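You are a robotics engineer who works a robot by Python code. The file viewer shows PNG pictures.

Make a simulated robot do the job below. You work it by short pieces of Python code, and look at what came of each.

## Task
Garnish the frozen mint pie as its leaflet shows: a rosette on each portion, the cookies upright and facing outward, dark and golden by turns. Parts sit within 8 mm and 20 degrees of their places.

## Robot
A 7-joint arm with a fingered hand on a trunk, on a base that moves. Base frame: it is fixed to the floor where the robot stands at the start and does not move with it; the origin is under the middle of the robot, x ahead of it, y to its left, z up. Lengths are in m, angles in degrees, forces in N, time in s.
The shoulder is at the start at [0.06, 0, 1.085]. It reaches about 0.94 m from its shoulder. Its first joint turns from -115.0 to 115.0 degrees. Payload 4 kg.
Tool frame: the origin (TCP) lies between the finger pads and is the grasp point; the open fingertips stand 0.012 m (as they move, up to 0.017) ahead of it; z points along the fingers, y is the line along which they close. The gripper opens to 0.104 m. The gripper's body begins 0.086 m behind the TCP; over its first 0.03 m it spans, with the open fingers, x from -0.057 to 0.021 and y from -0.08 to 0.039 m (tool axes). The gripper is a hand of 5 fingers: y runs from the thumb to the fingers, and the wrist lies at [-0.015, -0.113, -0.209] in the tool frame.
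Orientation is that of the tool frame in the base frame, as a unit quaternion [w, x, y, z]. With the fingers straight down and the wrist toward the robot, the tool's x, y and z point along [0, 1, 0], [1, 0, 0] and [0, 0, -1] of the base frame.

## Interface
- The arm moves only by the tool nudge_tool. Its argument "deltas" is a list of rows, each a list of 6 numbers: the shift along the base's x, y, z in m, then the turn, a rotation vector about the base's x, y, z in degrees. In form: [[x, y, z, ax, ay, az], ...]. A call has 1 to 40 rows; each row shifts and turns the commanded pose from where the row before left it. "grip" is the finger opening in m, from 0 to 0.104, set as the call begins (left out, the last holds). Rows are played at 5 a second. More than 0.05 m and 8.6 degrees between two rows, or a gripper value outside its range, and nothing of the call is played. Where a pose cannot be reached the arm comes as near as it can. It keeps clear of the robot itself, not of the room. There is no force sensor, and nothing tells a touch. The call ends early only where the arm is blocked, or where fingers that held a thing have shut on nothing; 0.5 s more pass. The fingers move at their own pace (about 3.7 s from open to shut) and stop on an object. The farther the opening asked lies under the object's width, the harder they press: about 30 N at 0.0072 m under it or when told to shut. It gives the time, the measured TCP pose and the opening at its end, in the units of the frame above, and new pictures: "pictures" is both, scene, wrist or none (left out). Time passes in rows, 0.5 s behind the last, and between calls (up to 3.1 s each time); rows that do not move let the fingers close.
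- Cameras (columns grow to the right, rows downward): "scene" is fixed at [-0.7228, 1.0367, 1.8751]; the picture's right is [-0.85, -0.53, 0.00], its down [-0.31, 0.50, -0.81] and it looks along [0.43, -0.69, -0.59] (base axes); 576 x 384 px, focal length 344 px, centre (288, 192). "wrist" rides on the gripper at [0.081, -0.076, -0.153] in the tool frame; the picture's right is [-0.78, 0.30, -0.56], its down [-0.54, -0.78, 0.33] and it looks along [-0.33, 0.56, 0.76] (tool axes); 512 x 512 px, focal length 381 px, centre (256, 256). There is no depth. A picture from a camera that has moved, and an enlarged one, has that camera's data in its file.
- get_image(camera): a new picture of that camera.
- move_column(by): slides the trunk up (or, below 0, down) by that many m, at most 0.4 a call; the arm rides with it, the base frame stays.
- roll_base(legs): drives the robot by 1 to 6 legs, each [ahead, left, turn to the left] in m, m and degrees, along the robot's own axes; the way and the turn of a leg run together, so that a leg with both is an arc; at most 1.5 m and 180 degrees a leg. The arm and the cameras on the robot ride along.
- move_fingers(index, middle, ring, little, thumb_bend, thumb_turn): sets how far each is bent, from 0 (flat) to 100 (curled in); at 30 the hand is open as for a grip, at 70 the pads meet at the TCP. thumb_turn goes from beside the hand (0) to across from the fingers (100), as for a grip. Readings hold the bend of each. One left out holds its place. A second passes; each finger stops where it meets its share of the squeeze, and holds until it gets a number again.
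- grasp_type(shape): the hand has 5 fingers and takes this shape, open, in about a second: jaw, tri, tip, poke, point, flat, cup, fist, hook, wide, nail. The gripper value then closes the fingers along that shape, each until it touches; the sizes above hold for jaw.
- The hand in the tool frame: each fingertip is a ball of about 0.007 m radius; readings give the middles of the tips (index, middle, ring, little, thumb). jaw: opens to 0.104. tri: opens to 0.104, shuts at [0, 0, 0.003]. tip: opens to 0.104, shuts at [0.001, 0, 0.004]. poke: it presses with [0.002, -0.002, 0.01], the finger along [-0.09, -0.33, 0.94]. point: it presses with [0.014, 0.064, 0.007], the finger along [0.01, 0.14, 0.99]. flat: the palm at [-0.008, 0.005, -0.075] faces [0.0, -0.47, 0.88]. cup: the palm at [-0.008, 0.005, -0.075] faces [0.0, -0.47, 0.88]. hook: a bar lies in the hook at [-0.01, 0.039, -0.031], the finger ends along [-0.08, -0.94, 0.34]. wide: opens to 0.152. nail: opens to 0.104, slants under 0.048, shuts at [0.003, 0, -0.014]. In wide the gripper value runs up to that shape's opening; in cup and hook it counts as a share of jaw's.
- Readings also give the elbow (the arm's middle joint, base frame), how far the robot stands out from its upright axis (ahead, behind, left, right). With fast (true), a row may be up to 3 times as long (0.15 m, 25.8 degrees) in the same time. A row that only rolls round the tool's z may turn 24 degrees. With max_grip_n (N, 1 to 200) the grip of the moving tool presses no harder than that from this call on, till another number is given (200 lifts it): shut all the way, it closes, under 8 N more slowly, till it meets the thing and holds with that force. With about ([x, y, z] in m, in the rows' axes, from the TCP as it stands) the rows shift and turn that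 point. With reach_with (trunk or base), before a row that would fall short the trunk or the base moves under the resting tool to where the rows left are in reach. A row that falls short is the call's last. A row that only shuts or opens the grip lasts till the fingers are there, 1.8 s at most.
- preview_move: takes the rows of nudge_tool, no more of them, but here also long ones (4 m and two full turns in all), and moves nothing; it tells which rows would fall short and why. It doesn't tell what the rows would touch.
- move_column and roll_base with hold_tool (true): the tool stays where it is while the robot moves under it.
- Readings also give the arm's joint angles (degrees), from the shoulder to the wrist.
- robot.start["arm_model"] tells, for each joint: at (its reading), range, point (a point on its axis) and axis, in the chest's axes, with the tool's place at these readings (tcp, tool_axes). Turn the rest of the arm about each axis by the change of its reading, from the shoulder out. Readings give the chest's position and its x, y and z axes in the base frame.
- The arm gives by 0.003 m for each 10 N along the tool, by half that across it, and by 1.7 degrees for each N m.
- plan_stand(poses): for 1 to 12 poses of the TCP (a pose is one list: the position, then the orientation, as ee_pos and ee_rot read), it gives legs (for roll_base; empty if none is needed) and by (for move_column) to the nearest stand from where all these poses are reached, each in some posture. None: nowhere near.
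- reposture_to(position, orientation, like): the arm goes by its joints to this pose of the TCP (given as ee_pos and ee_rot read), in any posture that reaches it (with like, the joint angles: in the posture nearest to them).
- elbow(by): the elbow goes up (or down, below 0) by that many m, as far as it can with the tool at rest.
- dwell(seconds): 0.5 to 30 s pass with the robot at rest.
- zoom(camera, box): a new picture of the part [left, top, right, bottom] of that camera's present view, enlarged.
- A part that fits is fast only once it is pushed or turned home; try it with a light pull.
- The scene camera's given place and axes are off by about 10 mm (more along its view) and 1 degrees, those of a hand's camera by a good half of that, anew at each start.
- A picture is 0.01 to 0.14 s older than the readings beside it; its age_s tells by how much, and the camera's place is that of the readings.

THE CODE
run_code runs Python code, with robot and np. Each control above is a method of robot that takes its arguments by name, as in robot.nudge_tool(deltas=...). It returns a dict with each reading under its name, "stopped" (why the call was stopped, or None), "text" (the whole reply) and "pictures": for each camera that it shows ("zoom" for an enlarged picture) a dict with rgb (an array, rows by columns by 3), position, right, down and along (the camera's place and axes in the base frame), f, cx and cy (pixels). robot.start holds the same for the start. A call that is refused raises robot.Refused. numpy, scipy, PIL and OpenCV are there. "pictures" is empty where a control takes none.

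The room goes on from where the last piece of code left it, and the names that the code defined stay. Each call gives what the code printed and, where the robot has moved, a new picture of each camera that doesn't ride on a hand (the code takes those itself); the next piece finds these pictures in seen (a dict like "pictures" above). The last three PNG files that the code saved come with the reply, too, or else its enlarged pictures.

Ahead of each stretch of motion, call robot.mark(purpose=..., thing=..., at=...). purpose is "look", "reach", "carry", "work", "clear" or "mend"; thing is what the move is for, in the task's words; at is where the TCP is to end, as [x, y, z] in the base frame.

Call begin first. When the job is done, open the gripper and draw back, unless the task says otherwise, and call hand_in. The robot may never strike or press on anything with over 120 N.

Request:
begin()

```text
The code runs in /workdir/runs/start0.
time: 0.0
ee_pos: [0.4554, -0.153, 1.1741]
ee_rot: [0.0, 0.707, 0.707, 0.0]
width: 0.1037
shape: jaw
bend: [30.0, 30.0, 30.0, 30.0, 30.0, 97.0]
fingertips: [[0.0055, 0.0578, 0.0032], [-0.0109, 0.0598, 0.004], [-0.0273, 0.0597, 0.0008], [-0.0429, 0.0572, -0.0187], [0.0005, -0.0593, 0.002]]
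joint angles: [19.7, -3.2, -10.7, 101.5, 22.4, 50.9, -40.0]
elbow: [0.0427, 0.0061, 1.4332]
trunk travel left (down, up): [-0.665, 0.325]
robot x, y, heading: [0.002, -0.0038, 0.3]
stands out: [0.531, 0.276, 0.282, 0.276]
chest position: [0.0022, 0.0007, 1.0851]
chest axes: [[1.0, 0.0, -0.0006], [0.0, 1.0, -0.0003], [0.0006, 0.0003, 1.0]]
at 0 s; pictures: scene
```

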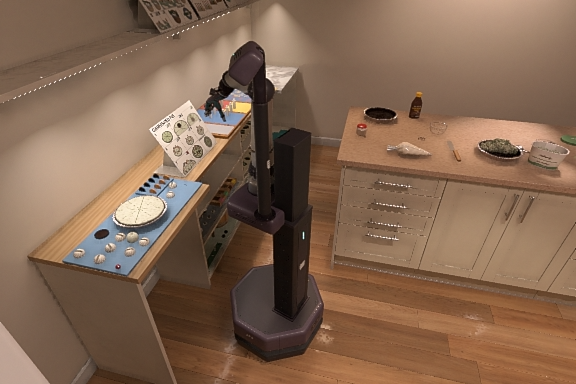

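```python
print(robot.start.keys())
print(robot.start['arm_model'])
z1=robot.zoom(camera='scene',box=[140,92,230,182])
z2=robot.zoom(camera='scene',box=[55,165,215,285])
z3=robot.get_image(camera='wrist')
print(z1['text'])
from PIL import Image
for n,z in [('z1',z1),('z2',z2),('z3',z3)]:
    for k,p in z['pictures'].items():
        Image.fromarray(p['rgb']).save(n+'.png'); print(k,{a:b for a,b in p.items() if a!='rgb'},p['rgb'].shape)
```

```text
dict_keys(['stopped', 'text', 'time', 'ee_pos', 'ee_rot', 'width', 'shape', 'bend', 'fingertips', 'joint angles', 'elbow', 'trunk travel left (down, up)', 'robot x, y, heading', 'stands out', 'chest position', 'chest axes', 'pictures', 'arm_model'])
{'at': [19.68, -3.15, -10.74, 101.48, 22.44, 50.92, -40.03], 'range': [[-112.0, 112.0], [-18.0, 155.0], [-147.0, 147.0], [2.0, 152.0], [-164.0, 164.0], [-115.0, 115.0], [-172.0, 172.0]], 'point': [[0.0594, -0.0003, -0.0998], [0.0593, -0.0003, 0.0002], [0.0538, 0.0016, 0.105], [0.041, 0.006, 0.3496], [0.1366, -0.0499, 0.3333], [0.3399, -0.1687, 0.2987], [0.3821, -0.1687, 0.2428]], 'axis': [[0.0006, 0.0003, -1.0], [0.3367, 0.9416, 0.0005], [-0.0524, 0.0182, 0.9985], [0.506, 0.8625, 0.0108], [0.8542, -0.4992, -0.1455], [0.5135, 0.7656, 0.3876], [0.6023, 0.0002, -0.7983]], 'slides': [False, False, False, False, False, False, False], 'tcp': [0.4535, -0.1537, 0.0895], 'tool_axes': [[0.0, 1.0, 0.0002], [1.0, 0.0, 0.0006], [0.0006, 0.0002, -1.0]]}
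4.27 times; it has an f, cx and cy of its own
zoom {'position': array([-0.7228,  1.0367,  1.8751]), 'right': array([-0.8495, -0.5277,  0.    ]), 'down': array([-0.31  ,  0.499 , -0.8092]), 'along': array([ 0.427 , -0.6874, -0.5875]), 'f': 1468.2, 'cx': 727.5, 'cy': 426.7, 'age_s': 0.087} (384, 576, 3)
zoom {'position': array([-0.7228,  1.0367,  1.8751]), 'right': array([-0.8495, -0.5277,  0.    ]), 'down': array([-0.31  ,  0.499 , -0.8092]), 'along': array([ 0.427 , -0.6874, -0.5875]), 'f': 1101.2, 'cx': 777.6, 'cy': 86.4, 'age_s': 0.087} (384, 576, 3)
wrist {'position': array([ 0.3796, -0.0724,  1.3253]), 'right': array([ 0.2966, -0.7761,  0.5565]), 'down': array([-0.7768, -0.535 , -0.332 ]), 'along': array([ 0.5554, -0.3338, -0.7617]), 'f': 381.3, 'cx': 256.0, 'cy': 256.0, 'age_s': 0.019} (512, 512, 3)
at 0 s; pictures: z1.png, z2.png, z3.png
```

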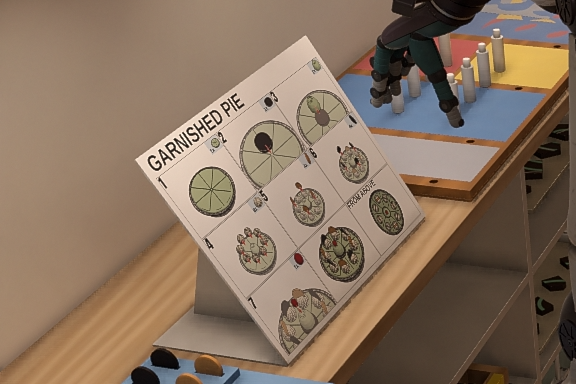

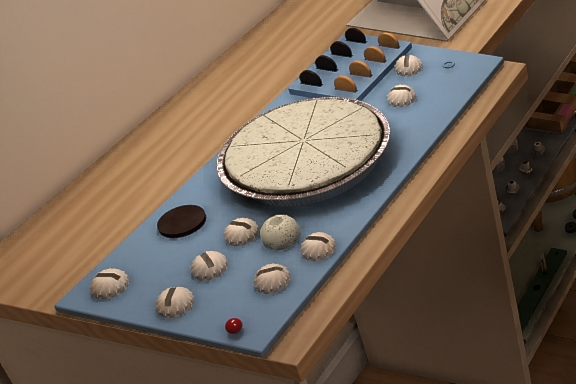

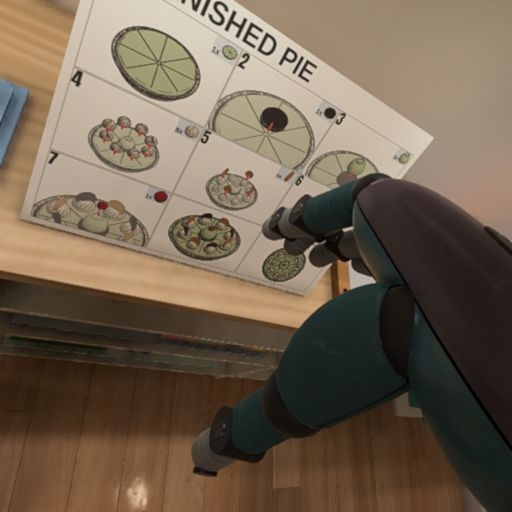

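```python
def zs(cam,box,name):
    z=robot.zoom(camera=cam,box=box); p=z['pictures']['zoom']; Image.fromarray(p['rgb']).save(name+'.png'); return p
def montage(ps,name,cols=2):
    ims=[p['rgb'] if isinstance(p,dict) else p for p in ps]
    h=max(i.shape[0] for i in ims); w=max(i.shape[1] for i in ims)
    rows=(len(ims)+cols-1)//cols
    M=np.zeros((rows*h,cols*w,3),np.uint8)
    for k,i in enumerate(ims):
        M[(k//cols)*h:(k//cols)*h+i.shape[0],(k%cols)*w:(k%cols)*w+i.shape[1]]=i
    Image.fromarray(M).save(name+'.png')
def zz(cam,box): return robot.zoom(camera=cam,box=box)['pictures']['zoom']
W0=z3['pictures']['wrist']
montage([zz('wrist',b) for b in ([90,0,245,140],[205,65,345,185],[65,85,205,190],[190,140,305,225])],'a')
montage([zz('wrist',b) for b in ([25,150,175,260],[155,195,255,275],[245,225,325,300],[300,110,430,200])],'b')
montage([zz('scene',b) for b in ([165,100,215,150],[175,125,220,170],[145,110,190,155],[160,140,205,185])],'c')
```

```text
at 0 s; pictures: a.png, b.png, c.png
```

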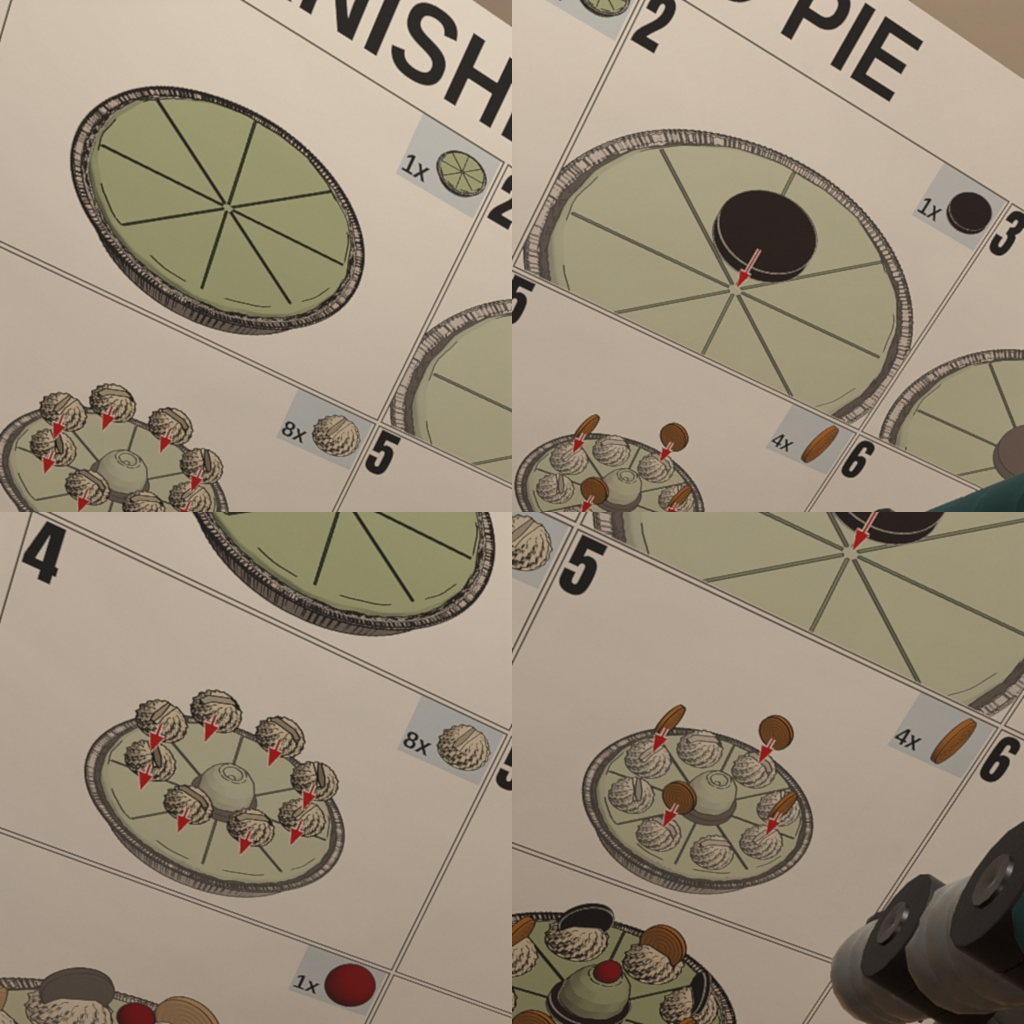

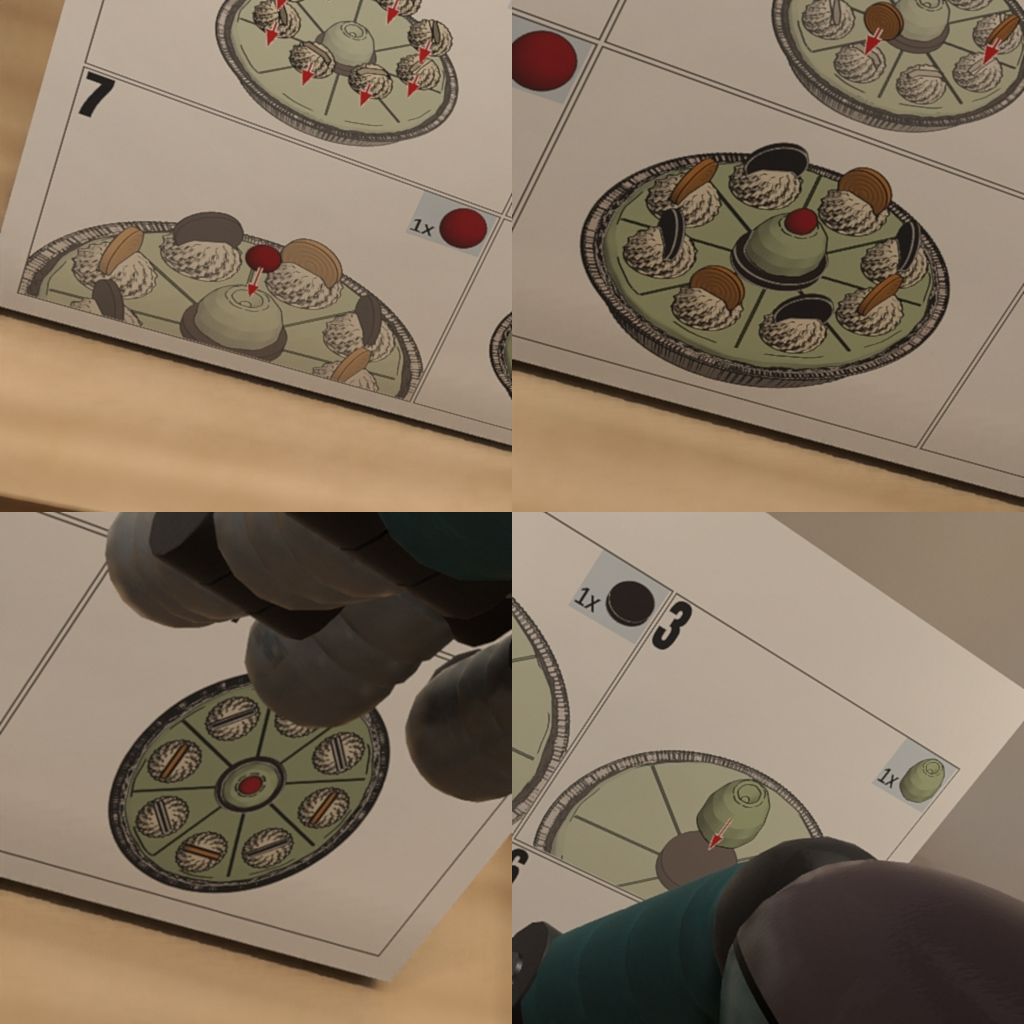

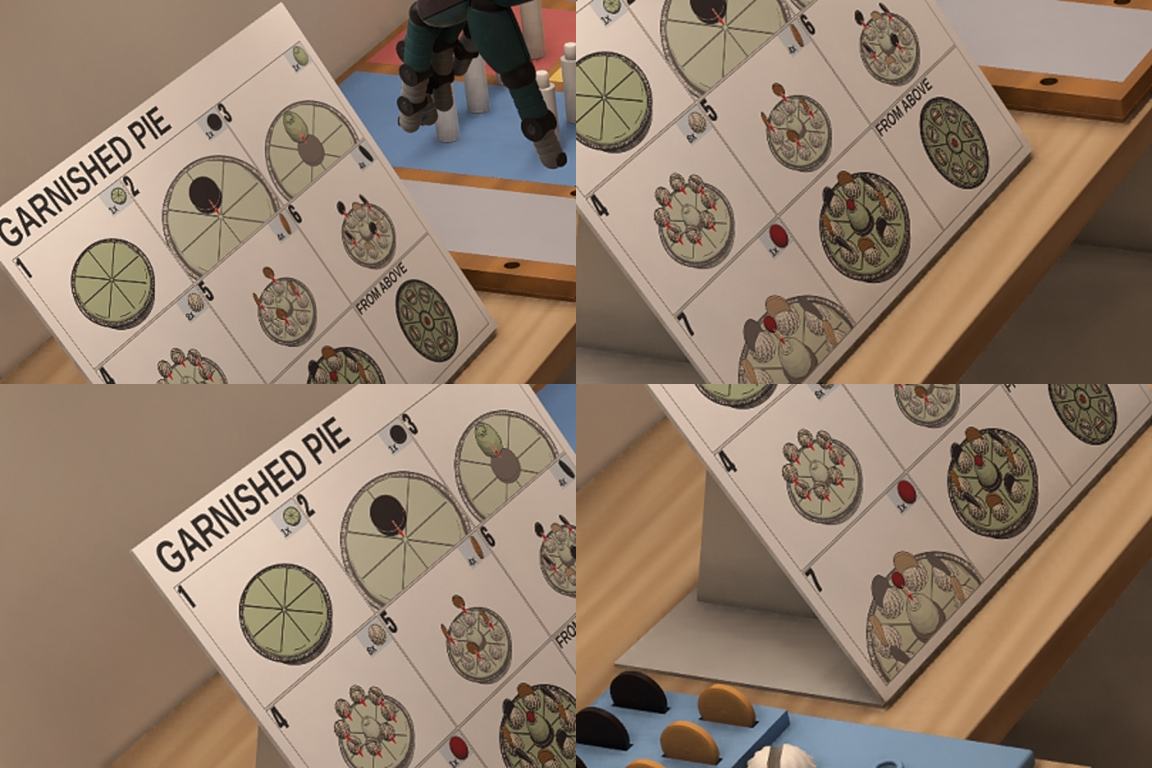

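```python
S={}
for n,b in dict(s1=[65,222,155,282],s2=[100,185,181,239],s3=[125,160,206,214]).items():
    S[n]=zz('scene',b)
    Image.fromarray(S[n]['rgb']).resize((1152,768),Image.LANCZOS).save(n+'.png')
    print(n,S[n]['f'],S[n]['cx'],S[n]['cy'])
print(robot.start['pictures']['scene']['f'])
```

```text
s1 2202.3 1427.2 -192.0
s2 2447.0 1336.9 49.8
s3 2447.0 1159.1 227.6
344.1
at 0 s; pictures: s1.png, s2.png, s3.png
```

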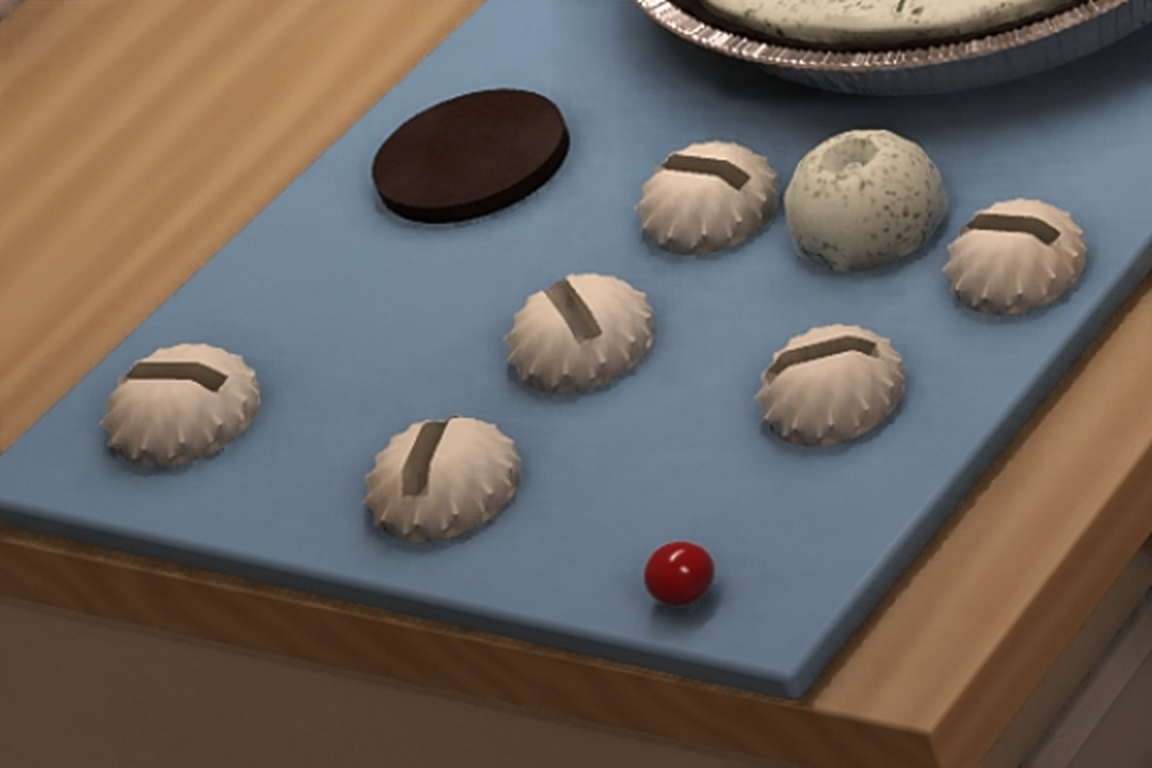

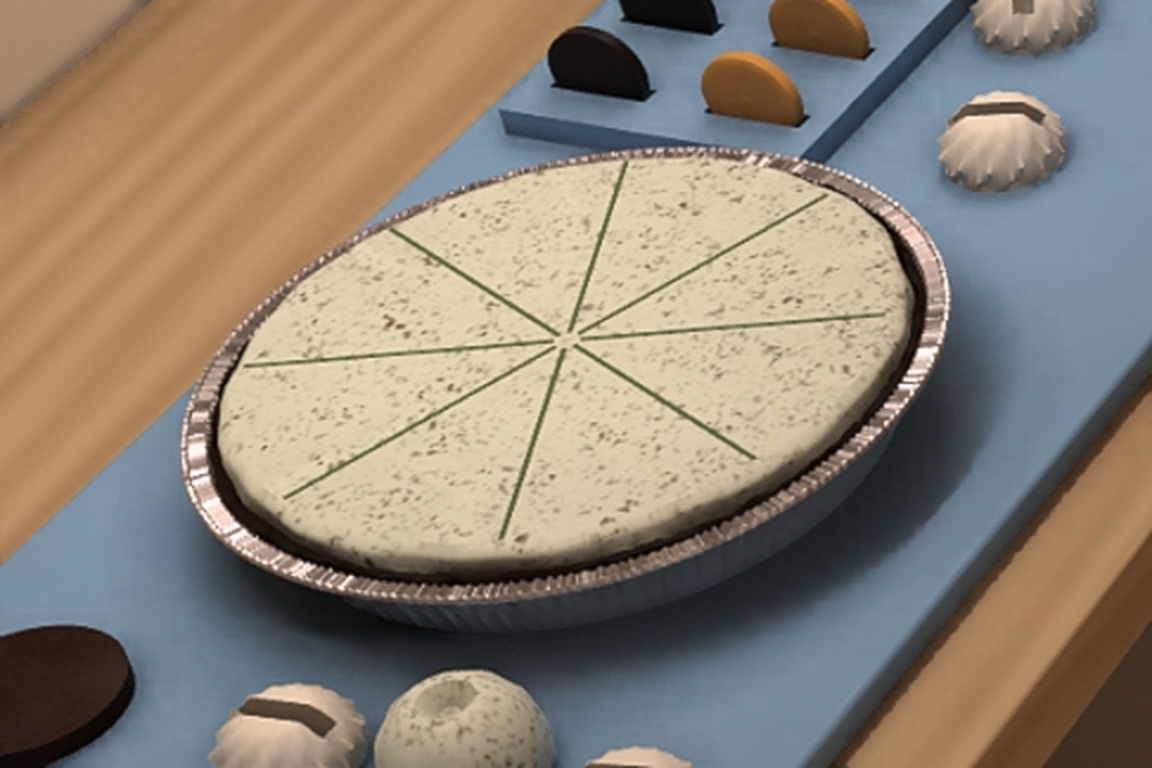

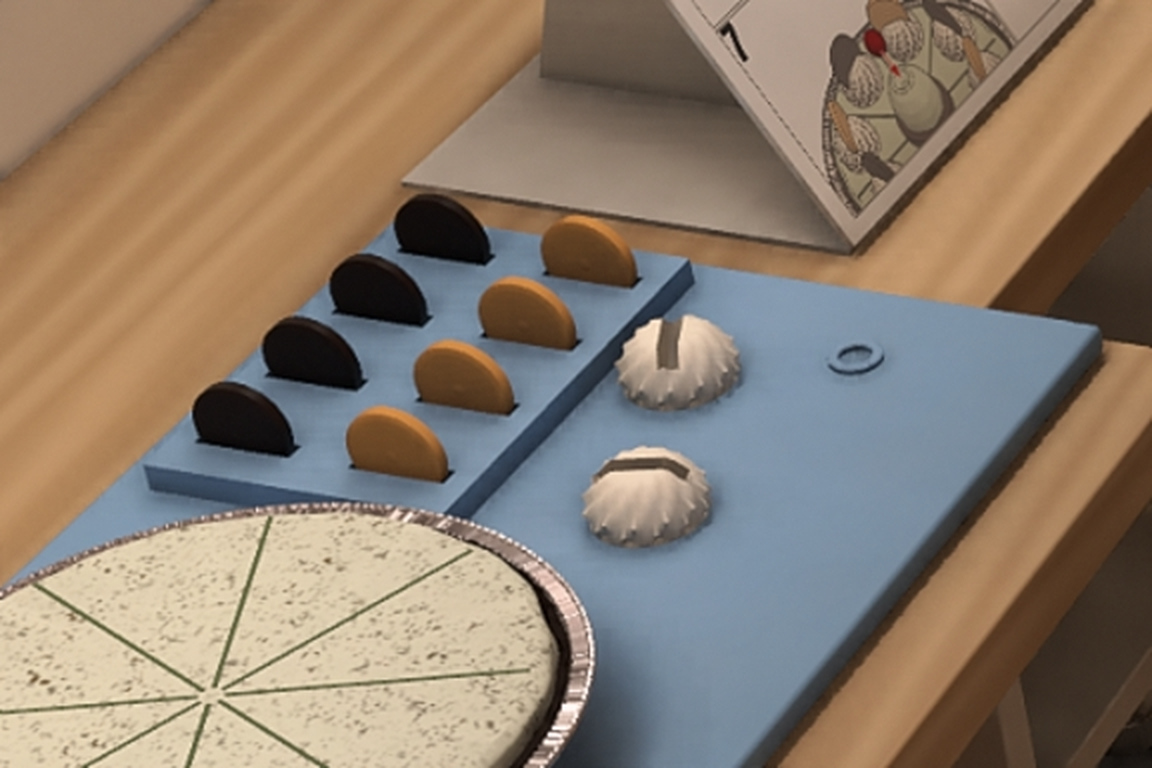

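```python
from scipy.spatial.transform import Rotation as Rot
import cv2
def ray(p,u,v):
    d=np.array(p['along'])+np.array(p['right'])*(u-p['cx'])/p['f']+np.array(p['down'])*(v-p['cy'])/p['f']
    return np.array(p['position']),d/np.linalg.norm(d)
def onz(p,u,v,z):
    o,d=ray(p,u,v); return o+d*(z-o[2])/d[2]
def proj(p,X):
    X=np.asarray(X)-np.array(p['position']); z=X@np.array(p['along'])
    return np.stack([p['cx']+p['f']*(X@np.array(p['right']))/z,p['cy']+p['f']*(X@np.array(p['down']))/z],-1)
def tri(rays):
    A=np.zeros((3,3));b=np.zeros(3)
    for o,d in rays:
        M=np.eye(3)-np.outer(d,d);A+=M;b+=M@o
    X=np.linalg.solve(A,b)
    return X,[round(float(np.linalg.norm(np.cross(X-o,d))),4) for o,d in rays]
np.set_printoptions(precision=4,suppress=True,linewidth=160)
Z1=z1['pictures']['zoom']
print(tri([ray(S['s3'],425,125),ray(W0,20,218)]))
print(tri([ray(Z1,424,219),ray(W0,305,297)]))
print(tri([ray(Z1,305,36),ray(W0,433,138)]))
wa=zz('wrist',[0,60,120,180]); wb=zz('wrist',[0,160,120,280])
montage([wa,wb],'a')
```

```text
(array([0.5761, 0.0141, 0.8452]), [0.0049, 0.0049])
(array([ 0.7406, -0.4261,  0.8068]), [0.0044, 0.0044])
(array([ 0.793 , -0.3062,  1.1375]), [0.0098, 0.0098])
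at 0 s; pictures: a.png
```

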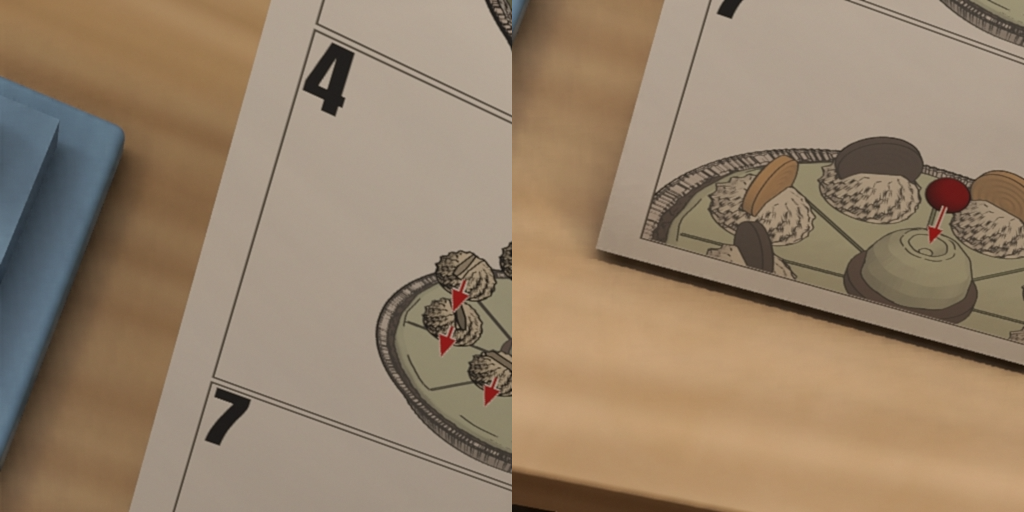

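```python
from PIL import ImageDraw
def ortho(p,z,xr,yr,res=0.001):
    # up = +x, left = +y
    xs=np.arange(xr[1],xr[0],-res); ys=np.arange(yr[1],yr[0],-res)
    Y,X=np.meshgrid(ys,xs)
    uv=proj(p,np.stack([X,Y,np.full_like(X,z)],-1)).astype(np.float32)-0.5
    return cv2.remap(p['rgb'],uv[...,0],uv[...,1],cv2.INTER_CUBIC)
def grid(im,xr,yr,res,step=0.05):
    I=Image.fromarray(im);d=ImageDraw.Draw(I,'RGBA')
    for x in np.arange(np.ceil(xr[0]/step)*step,xr[1],step):
        r=(xr[1]-x)/res; d.line([(0,r),(I.width,r)],fill=(255,255,0,70)); d.text((2,r),'%.3f'%x,fill=(255,255,0,255))
    for y in np.arange(np.ceil(yr[0]/step)*step,yr[1],step):
        c=(yr[1]-y)/res; d.line([(c,0),(c,I.height)],fill=(255,255,0,70)); d.text((c+2,2),'%.3f'%y,fill=(255,255,0,255))
    return np.array(I)
Z2=z2['pictures']['zoom']
xr=(0.1,0.9);yr=(-0.1,0.9)
Image.fromarray(grid(ortho(Z2,0.855,xr,yr,0.001),xr,yr,0.001)).save('a.png')
p=zz('scene',[185,55,275,135]);Image.fromarray(p['rgb']).resize((1152,768),Image.LANCZOS).save('b.png'); SH0=p
p=zz('scene',[0,0,400,384]);Image.fromarray(p['rgb']).resize((1152,768),Image.LANCZOS).save('c.png'); SA0=p
```

```text
at 0 s; pictures: a.png, b.png, c.png
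```

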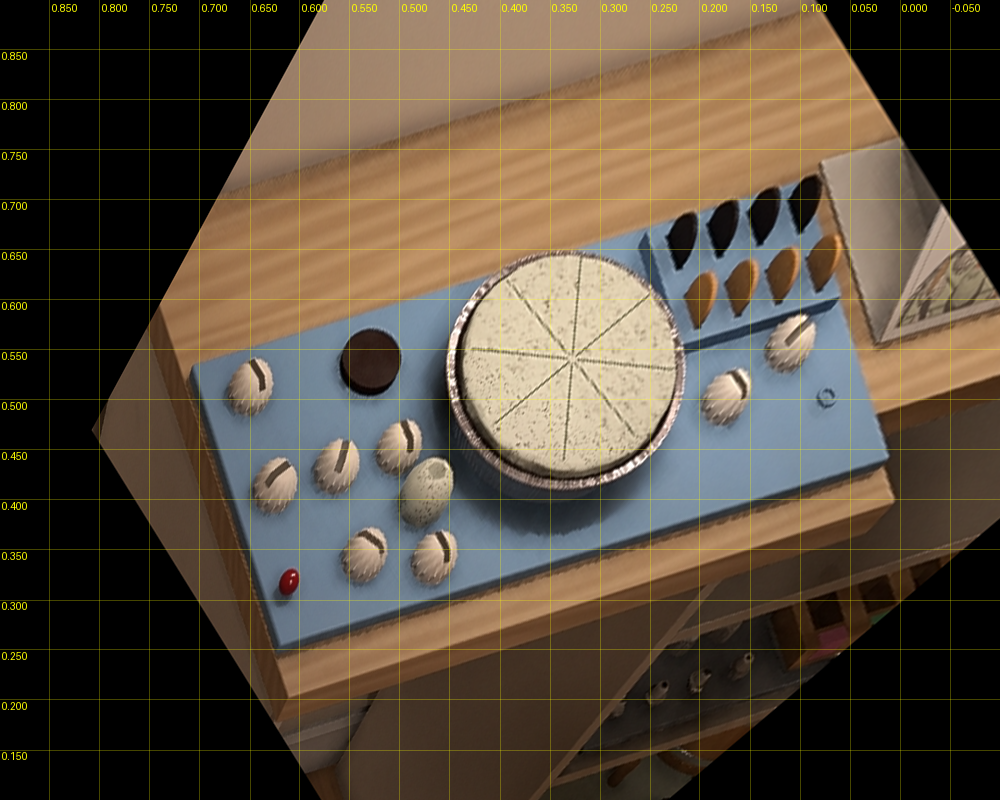

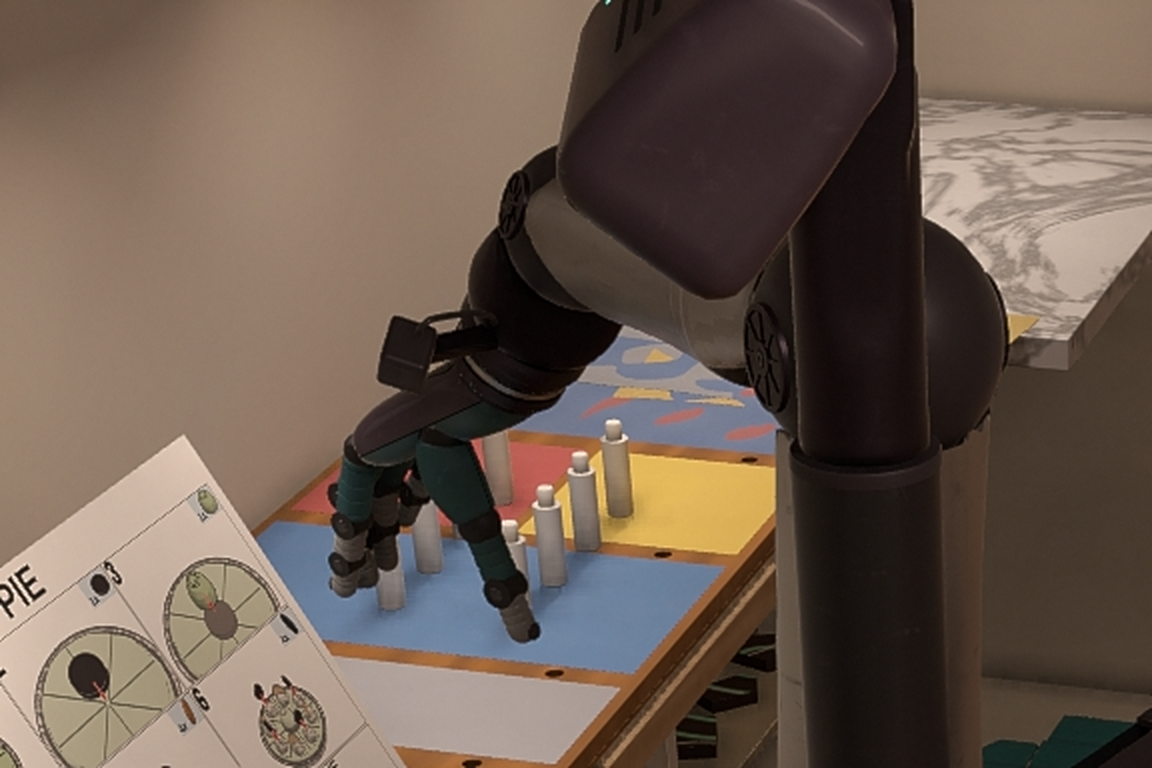

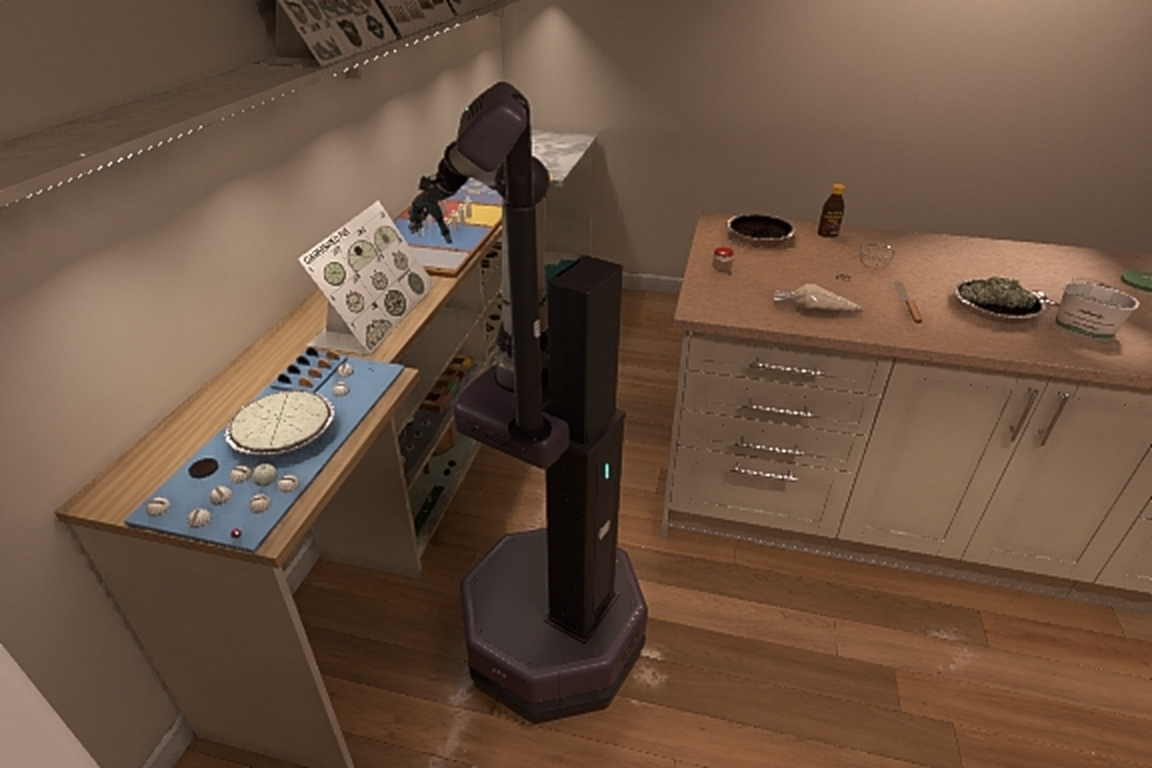

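```python
LA=zz('wrist',[250,232,318,300])
Image.fromarray(LA['rgb']).resize((1024,1024),Image.LANCZOS).save('a.png')
LB=zz('wrist',[215,195,345,325])
Image.fromarray(LB['rgb']).resize((1024,1024),Image.LANCZOS).save('b.png')
Image.fromarray(W0['rgb']).resize((1024,1024),Image.LANCZOS).save('c.png')
def q2R(q): return Rot.from_quat([q[1],q[2],q[3],q[0]]).as_matrix()
def R2q(R):
    q=Rot.from_matrix(R).as_quat(); return np.array([q[3],q[0],q[1],q[2]])
st=robot.start
R0=q2R(st['ee_rot']);P0=np.array(st['ee_pos'])
print(P0,st['ee_rot'])
print(2*proj(SH0,P0+np.array(st['fingertips'])@R0.T))
print(R0.T@(W0['position']-P0),R0.T@W0['right'],R0.T@W0['down'],R0.T@W0['along'])
print(z3.keys(), z3['text'])
```

```text
[ 0.4554 -0.153   1.1741] [0.0, 0.707, 0.707, 0.0]
[[332.9132 554.5332]
 [351.6069 544.7143]
 [371.9584 528.8035]
 [390.4529 485.6103]
 [508.2494 596.9808]]
[ 0.0806 -0.0758 -0.1512] [-0.7761  0.2966 -0.5565] [-0.535  -0.7768  0.332 ] [-0.3338  0.5554  0.7617]
dict_keys(['stopped', 'text', 'taken', 'pictures']) taken
at 0 s; pictures: a.png, b.png, c.png
```

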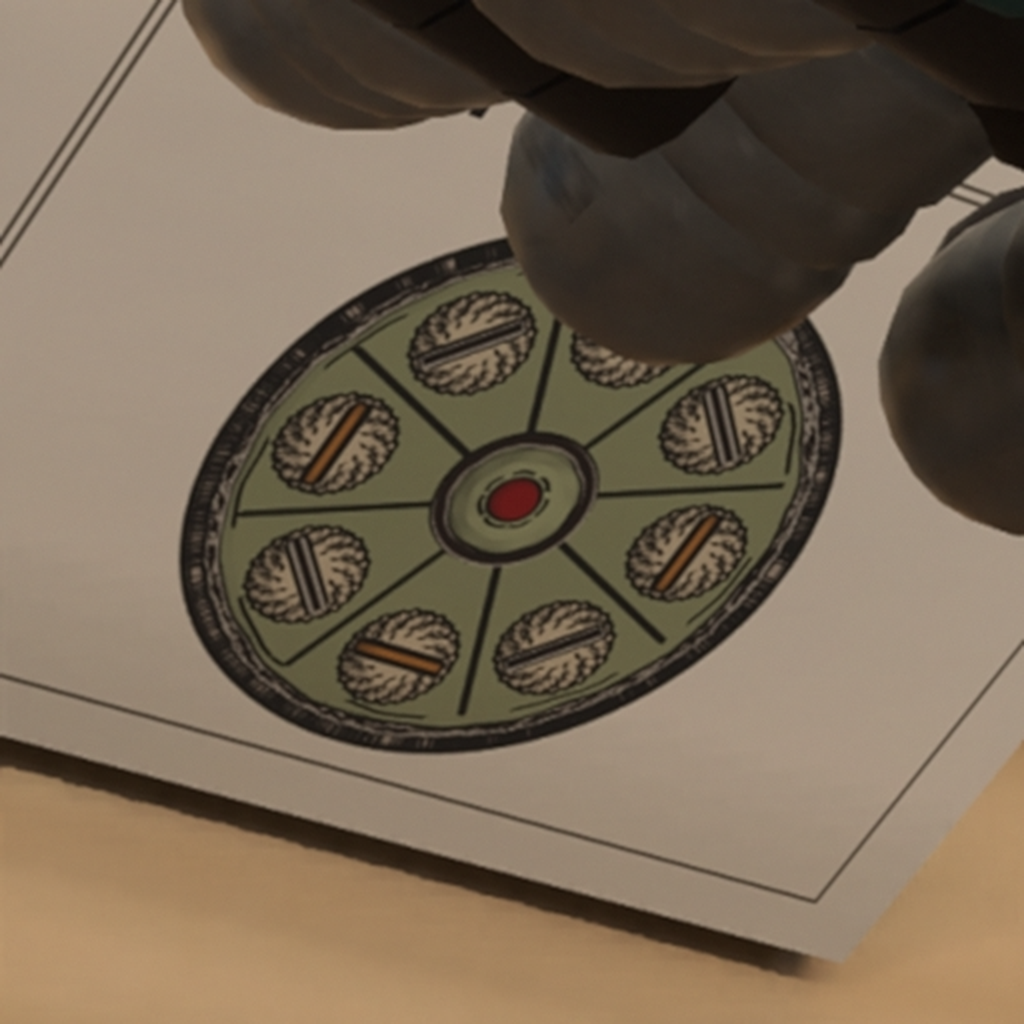

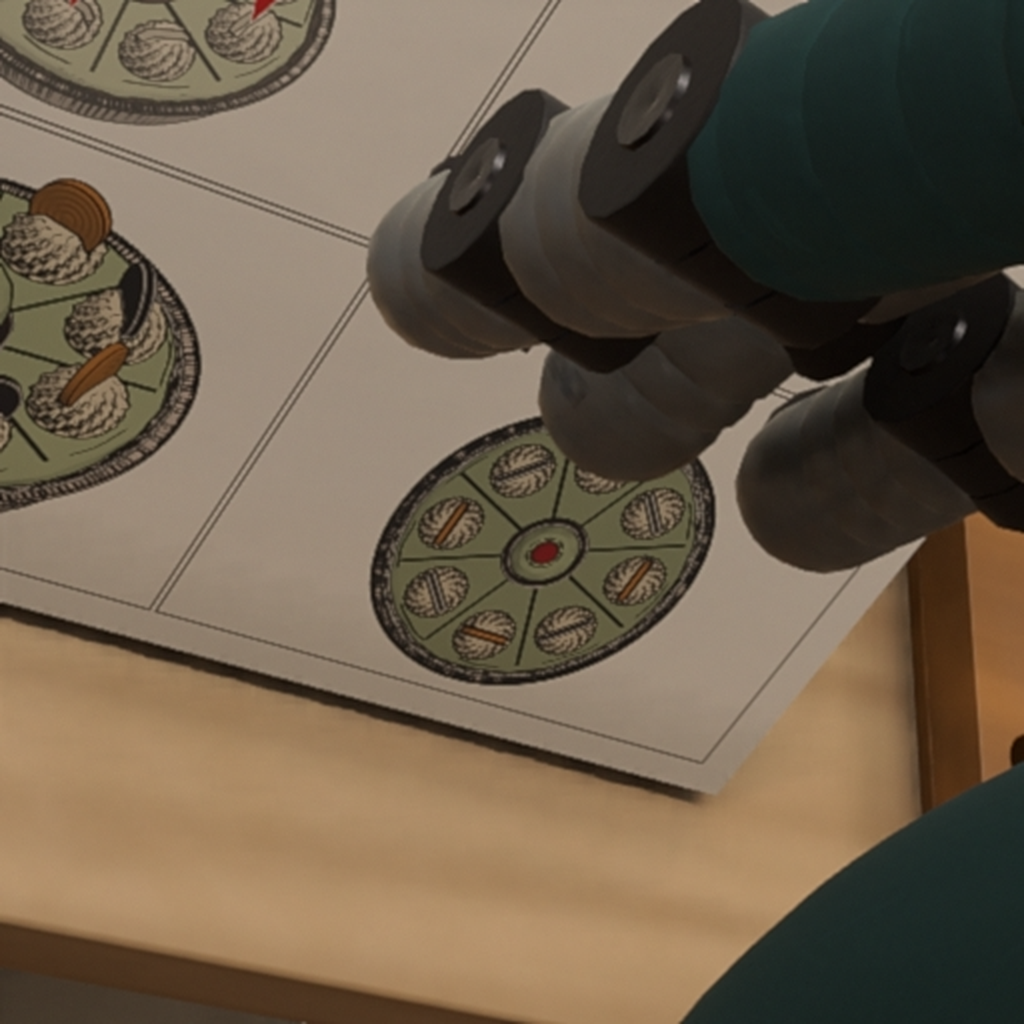

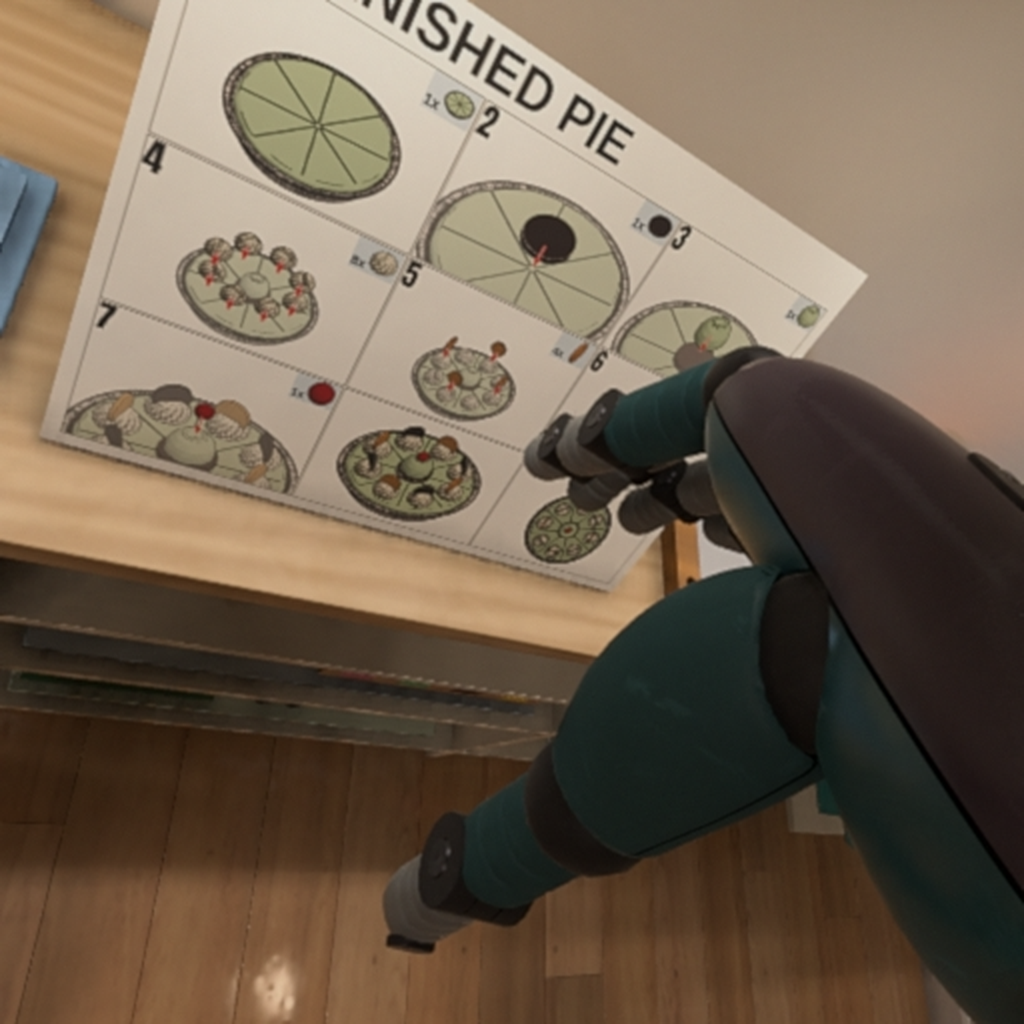

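```python
pts=np.array([(472,343),(335,443),(306,573),(399,657),(555,647),(687,553),(721,425),(514,499)],float)
an=np.radians(112.5+45*np.arange(7)); dst=np.vstack([np.c_[np.cos(an),np.sin(an)],[0,0]])
H,_=cv2.findHomography(pts,dst)
def hp(p): return cv2.perspectiveTransform(np.array(p,float)[None],H)[0]
print(hp(pts)-dst)
e=hp([(355,349),(235,514),(287,663),(462,714),(664,641),(783,486)]);print(np.linalg.norm(e,axis=1),np.degrees(np.arctan2(e[:,1],e[:,0])))
print(np.linalg.norm(hp([(181,565),(842,420),(430,753)]),axis=1))
A=np.array([[300,0,500],[0,-300,500],[0,0,1.]])
im=np.array(Image.fromarray(LA['rgb']).resize((1024,1024),Image.LANCZOS))
Image.fromarray(cv2.warpPerspective(im,A@H,(1000,1000))).save('a.png')
# real pie
for z in (0.89,0.90):
    c=onz(S['s2'],566/2,340/2,z)
    E=np.array([onz(S['s2'],u/2,v/2,z) for u,v in [(626,163),(827,196),(884,315),(756,459),(502,540),(285,497),(244,367),(390,229)]])
    print(c,np.linalg.norm(E-c,axis=1),np.degrees(np.arctan2(*(E-c)[:,1::-1].T)))
```

```text
[[ 0.0005  0.0008]
 [ 0.0009 -0.0015]
 [-0.0014  0.0023]
 [ 0.0016 -0.0025]
 [-0.0002  0.0022]
 [ 0.0003 -0.0008]
 [ 0.0002  0.0001]
 [-0.0019 -0.0005]]
[1.3033 1.3226 1.304  1.3085 1.3087 1.3172] [ 135.2669 -179.7062 -134.976   -90.0375  -44.9549   -0.1364]
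[1.555  1.5691 1.5481]
[0.4985 0.3526 0.89  ] [0.0959 0.0975 0.0991 0.0992 0.0982 0.0975 0.0988 0.098 ] [ -50.4122  -96.4058 -140.686   175.3224  130.2567   84.1006   39.8289   -4.8188]
[0.4861 0.3595 0.9   ] [0.0949 0.0965 0.0981 0.0982 0.0973 0.0966 0.0978 0.097 ] [ -50.4122  -96.4058 -140.686   175.3224  130.2567   84.1006   39.8289   -4.8188]
at 0 s; pictures: a.png
```

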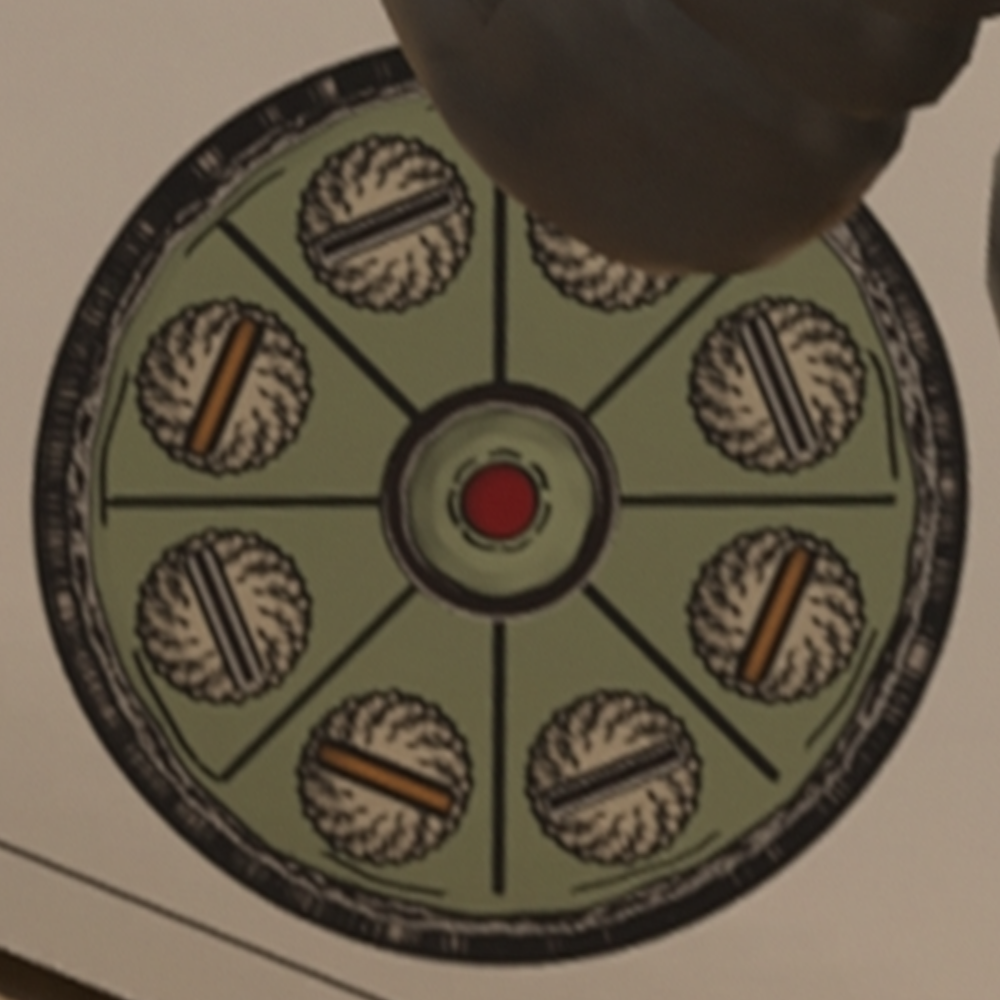

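```python
def Ryaw(psi,tilt=0,roll=0):
    # tool down, y (thumb->fingers) along azimuth psi; tilt about tool x, roll about tool y
    B=np.array([[0,1,0],[1,0,0],[0,0,-1.]]).T
    return Rot.from_euler('z',psi,degrees=True).as_matrix()@B@Rot.from_euler('x',tilt,degrees=True).as_matrix()@Rot.from_euler('y',roll,degrees=True).as_matrix()
def pose(p,psi): return [float(x) for x in list(p)+list(R2q(Ryaw(psi)))]
PS=[((.50,.645,.87),118),((.40,.62,.87),46),((.42,.555,.87),72),((.33,.53,.87),136),((.325,.46,.87),108),((.485,.17,.87),-63),((.54,.105,.87),45),((.68,.09,.89),107),((.56,.31,.91),-28),((.42,.38,.91),-28),((.47,.42,.91),107),((.51,.27,.91),107)]
r=robot.plan_stand(poses=[pose(*a) for a in PS]);print(r['text'])
PS2=PS.copy();PS2[7]=((.68,.09,.89),-73)
r=robot.plan_stand(poses=[pose(*a) for a in PS2]);print(r['text'])
AM=robot.start['arm_model']
AX=np.array(AM['axis']);AX/=np.linalg.norm(AX,axis=1)[:,None];PT=np.array(AM['point']);AT=np.array(AM['at']);RG=np.array(AM['range'])
def fk(q):
    R=np.eye(3);t=np.zeros(3);J=[]
    for a,p,d in zip(AX,PT,np.radians(np.array(q)-AT)):
        J.append(R@p+t)
        Ri=Rot.from_rotvec(a*d).as_matrix(); t=t+R@(p-Ri@p); R=R@Ri
    return R@np.array(AM['tcp'])+t,R@np.array(AM['tool_axes']).T,np.array(J)
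from scipy.optimize import least_squares
def ik(p,R,q0):
    def f(q):
        P,Q,_=fk(q); return np.r_[(P-p)*1000,np.degrees(Rot.from_matrix(Q@R.T).as_rotvec())*3,(q-q0)*0.01]
    s=least_squares(f,np.clip(q0,RG[:,0]+1,RG[:,1]-1),bounds=(RG[:,0],RG[:,1])); return s.x,np.linalg.norm(s.fun[:6])
for base in [(0,0,0,1.085),(-0.06,0.2,17,1.085),(-0.06,0.2,17,1.2)]:
    print(base)
    Rb=Rot.from_euler('z',base[2],degrees=True).as_matrix()
    for p,psi in PS+[PS2[7]]:
        pl=Rb.T@(np.array(p)-[base[0],base[1],base[3]])
        q0=np.array([-np.degrees(np.arctan2(pl[1],pl[0]-.06)),40,0,90,0,10,0])
        q,e=ik(pl,Rb.T@Ryaw(psi),q0); print(p,psi,q.round(0),round(e,1))
```

```text
legs: [[0.15, 0.15, 0.0]]
by: 0.0
legs: [[0.15, 0.15, 0.0]]
by: 0.0
(0, 0, 0, 1.085)
(0.5, 0.645, 0.87) 118 [-47.  90.  18.   2.  18.  69. -76.] 29.6
(0.4, 0.62, 0.87) 46 [-70.  60. -15.  64.   1.  22.  20.] 0.0
(0.42, 0.555, 0.87) 72 [-41.  55.  19.  74.  -3.  18. -22.] 0.0
(0.33, 0.53, 0.87) 136 [-32.  64.  39.  66.   3.  53. -87.] 0.0
(0.325, 0.46, 0.87) 108 [-16.  55.  47.  94.  -8.  25. -59.] 0.0
(0.485, 0.17, 0.87) -63 [-74.  55. -53. 101.   6.  45.  93.] 0.0
(0.54, 0.105, 0.87) 45 [ 32.  46.  44. 108. -15.   9. -36.] 0.0
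(0.68, 0.09, 0.89) 107 [  10.   74.   30.   34.    7.   85. -106.] 0.0
(0.56, 0.31, 0.91) -28 [-69.  54. -44.  82.  -1.  40.  72.] 0.0
(0.42, 0.38, 0.91) -28 [-92.  52. -49.  91.  -1.  46.  86.] 0.0
(0.47, 0.42, 0.91) 107 [-11.  56.  41.  74.   3.  45. -76.] 0.0
(0.51, 0.27, 0.91) 107 [ 10.  54.  45.  82.   2.  51. -88.] 0.0
(0.68, 0.09, 0.89) -73 [-37.  64. -37.  60.  -4.  62.  93.] 0.0
(-0.06, 0.2, 17, 1.085)
(0.5, 0.645, 0.87) 118 [ -4.  74.  31.  38.   8.  69. -91.] 0.0
(0.4, 0.62, 0.87) 46 [-23.  42.   4.  98.  -2.   3.  -2.] 0.0
(0.42, 0.555, 0.87) 72 [ 17.  50.  41.  98. -11.  15. -40.] 0.0
(0.33, 0.53, 0.87) 136 [  19.   57.   48.   91.   -3.   54. -101.] 0.0
(0.325, 0.46, 0.87) 108 [ 40.  54.  57. 110. -11.  34. -80.] 0.0
(0.485, 0.17, 0.87) -63 [-29.  53. -54. 105.  11.  25.  64.] 0.0
(0.54, 0.105, 0.87) 45 [ 69.  58.  45.  85.  -3.  34. -70.] 0.0
(0.68, 0.09, 0.89) 107 [  35.   87.   16.    2.   15.  100. -120.] 39.9
(0.56, 0.31, 0.91) -28 [-28.  46. -41.  94.   4.  21.  45.] 0.0
(0.42, 0.38, 0.91) -28 [-62.  44. -59. 115.  11.  20.  54.] 0.0
(0.47, 0.42, 0.91) 107 [ 34.  55.  45.  81.   2.  56. -94.] 0.0
(0.51, 0.27, 0.91) 107 [  45.   57.   41.   73.    2.   70. -107.] 0.0
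(0.68, 0.09, 0.89) -73 [  6.  68. -33.  49.  -7.  55.  77.] 0.0
(-0.06, 0.2, 17, 1.2)
(0.5, 0.645, 0.87) 118 [ -5.  86.  30.  33.   8.  64. -97.] 0.0
(0.4, 0.62, 0.87) 46 [-24.  57.   3.  95.  -3.  -9.  -1.] 0.0
(0.42, 0.555, 0.87) 72 [ 14.  66.  36.  94. -25.   4. -34.] 0.0
(0.33, 0.53, 0.87) 136 [  17.   72.   45.   88.  -12.   45. -103.] 0.0
(0.325, 0.46, 0.87) 108 [ 36.  70.  49. 106. -23.  24. -79.] 0.0
(0.485, 0.17, 0.87) -63 [-26.  70. -47. 102.  25.  15.  62.] 0.0
(0.54, 0.105, 0.87) 45 [ 68.  73.  45.  82. -13.  26. -71.] 0.0
(0.68, 0.09, 0.89) 107 [  35.   96.   16.    2.   14.   91. -125.] 43.0
(0.56, 0.31, 0.91) -28 [-27.  62. -39.  93.  19.  10.  40.] 0.0
(0.42, 0.38, 0.91) -28 [-54.  59. -47. 113.  29.   7.  46.] 0.0
(0.47, 0.42, 0.91) 107 [ 33.  69.  44.  80.  -6.  47. -96.] 0.0
(0.51, 0.27, 0.91) 107 [  45.   70.   40.   71.   -4.   61. -110.] 0.0
(0.68, 0.09, 0.89) -73 [  6.  80. -34.  46.  -4.  48.  82.] 0.0
at 0 s; pictures: scene
```

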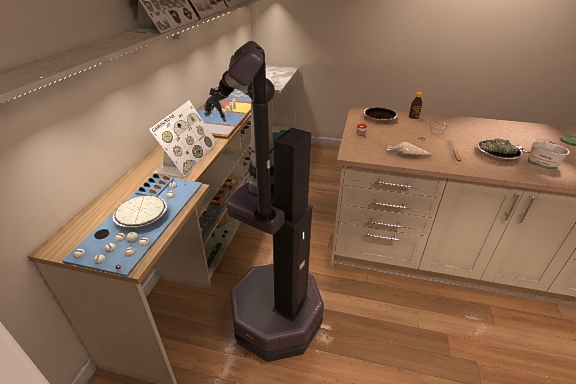

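```python
robot.mark(purpose='reach',thing='dark chocolate disc (stand in front of the pie)',at=[0.45,0.187,1.174])
r=robot.roll_base(legs=[[0.0,0.2,17]])
print(r['text'])
last=r
def cur(r=None):
    r=r or last; return np.array(r['ee_pos']),q2R(r['ee_rot'])
def hires(cam,box,n,m=None):
    # mosaic of n x m zooms -> one picture dict
    m=m or n
    l,t,rr,b=box; w=(rr-l)/n;h=(b-t)/m
    T=[[zz(cam,[l+i*w,t+j*h,l+(i+1)*w,t+(j+1)*h]) for i in range(n)] for j in range(m)]
    p=dict(T[0][0]);p['rgb']=np.vstack([np.hstack([x['rgb'] for x in row]) for row in T])
    H_,W_=T[0][0]['rgb'].shape[:2]
    e=max(abs(T[j][i]['cx']+i*W_-p['cx'])+abs(T[j][i]['cy']+j*H_-p['cy'])+abs(T[j][i]['f']-p['f']) for i in range(n) for j in range(m))
    if e>0.3: print('mosaic mismatch',e)
    p['P'],p['R']=cur(); p['tips']=np.array(last['fingertips']); p['cam']=cam; p['q']=np.array(last['joint angles'])
    return p
def save(p,n,s=1):
    im=Image.fromarray(p['rgb'] if isinstance(p,dict) else p)
    if s!=1: im=im.resize((int(im.width*s),int(im.height*s)),Image.LANCZOS)
    im.save(n+'.png')
W1=hires('wrist',[0,0,512,512],2);save(W1,'a')
SC1=hires('scene',[48,96,240,288],2,3);save(SC1,'b')
```

```text
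time: 2.0
ee_pos: [0.4508, 0.1915, 1.1733]
ee_rot: [0.0, 0.592, 0.806, -0.001]
width: 0.1037
shape: jaw
bend: [30.0, 30.0, 30.0, 30.0, 30.0, 97.0]
fingertips: [[0.0055, 0.0578, 0.0032], [-0.0109, 0.0598, 0.004], [-0.0273, 0.0597, 0.0008], [-0.0429, 0.0572, -0.0187], [0.0005, -0.0593, 0.002]]
joint angles: [19.7, -3.1, -10.7, 101.5, 22.4, 50.9, -40.0]
elbow: [0.0078, 0.2187, 1.4347]
trunk travel left (down, up): [-0.665, 0.325]
robot x, y, heading: [-0.028, 0.1947, 17.4]
stands out: [0.531, 0.276, 0.282, 0.276]
chest position: [-0.0295, 0.2007, 1.084]
chest axes: [[0.9545, 0.2982, -0.0006], [-0.2982, 0.9545, -0.0005], [0.0005, 0.0006, 1.0]]
at 2 s; pictures: scene, a.png, b.png
```

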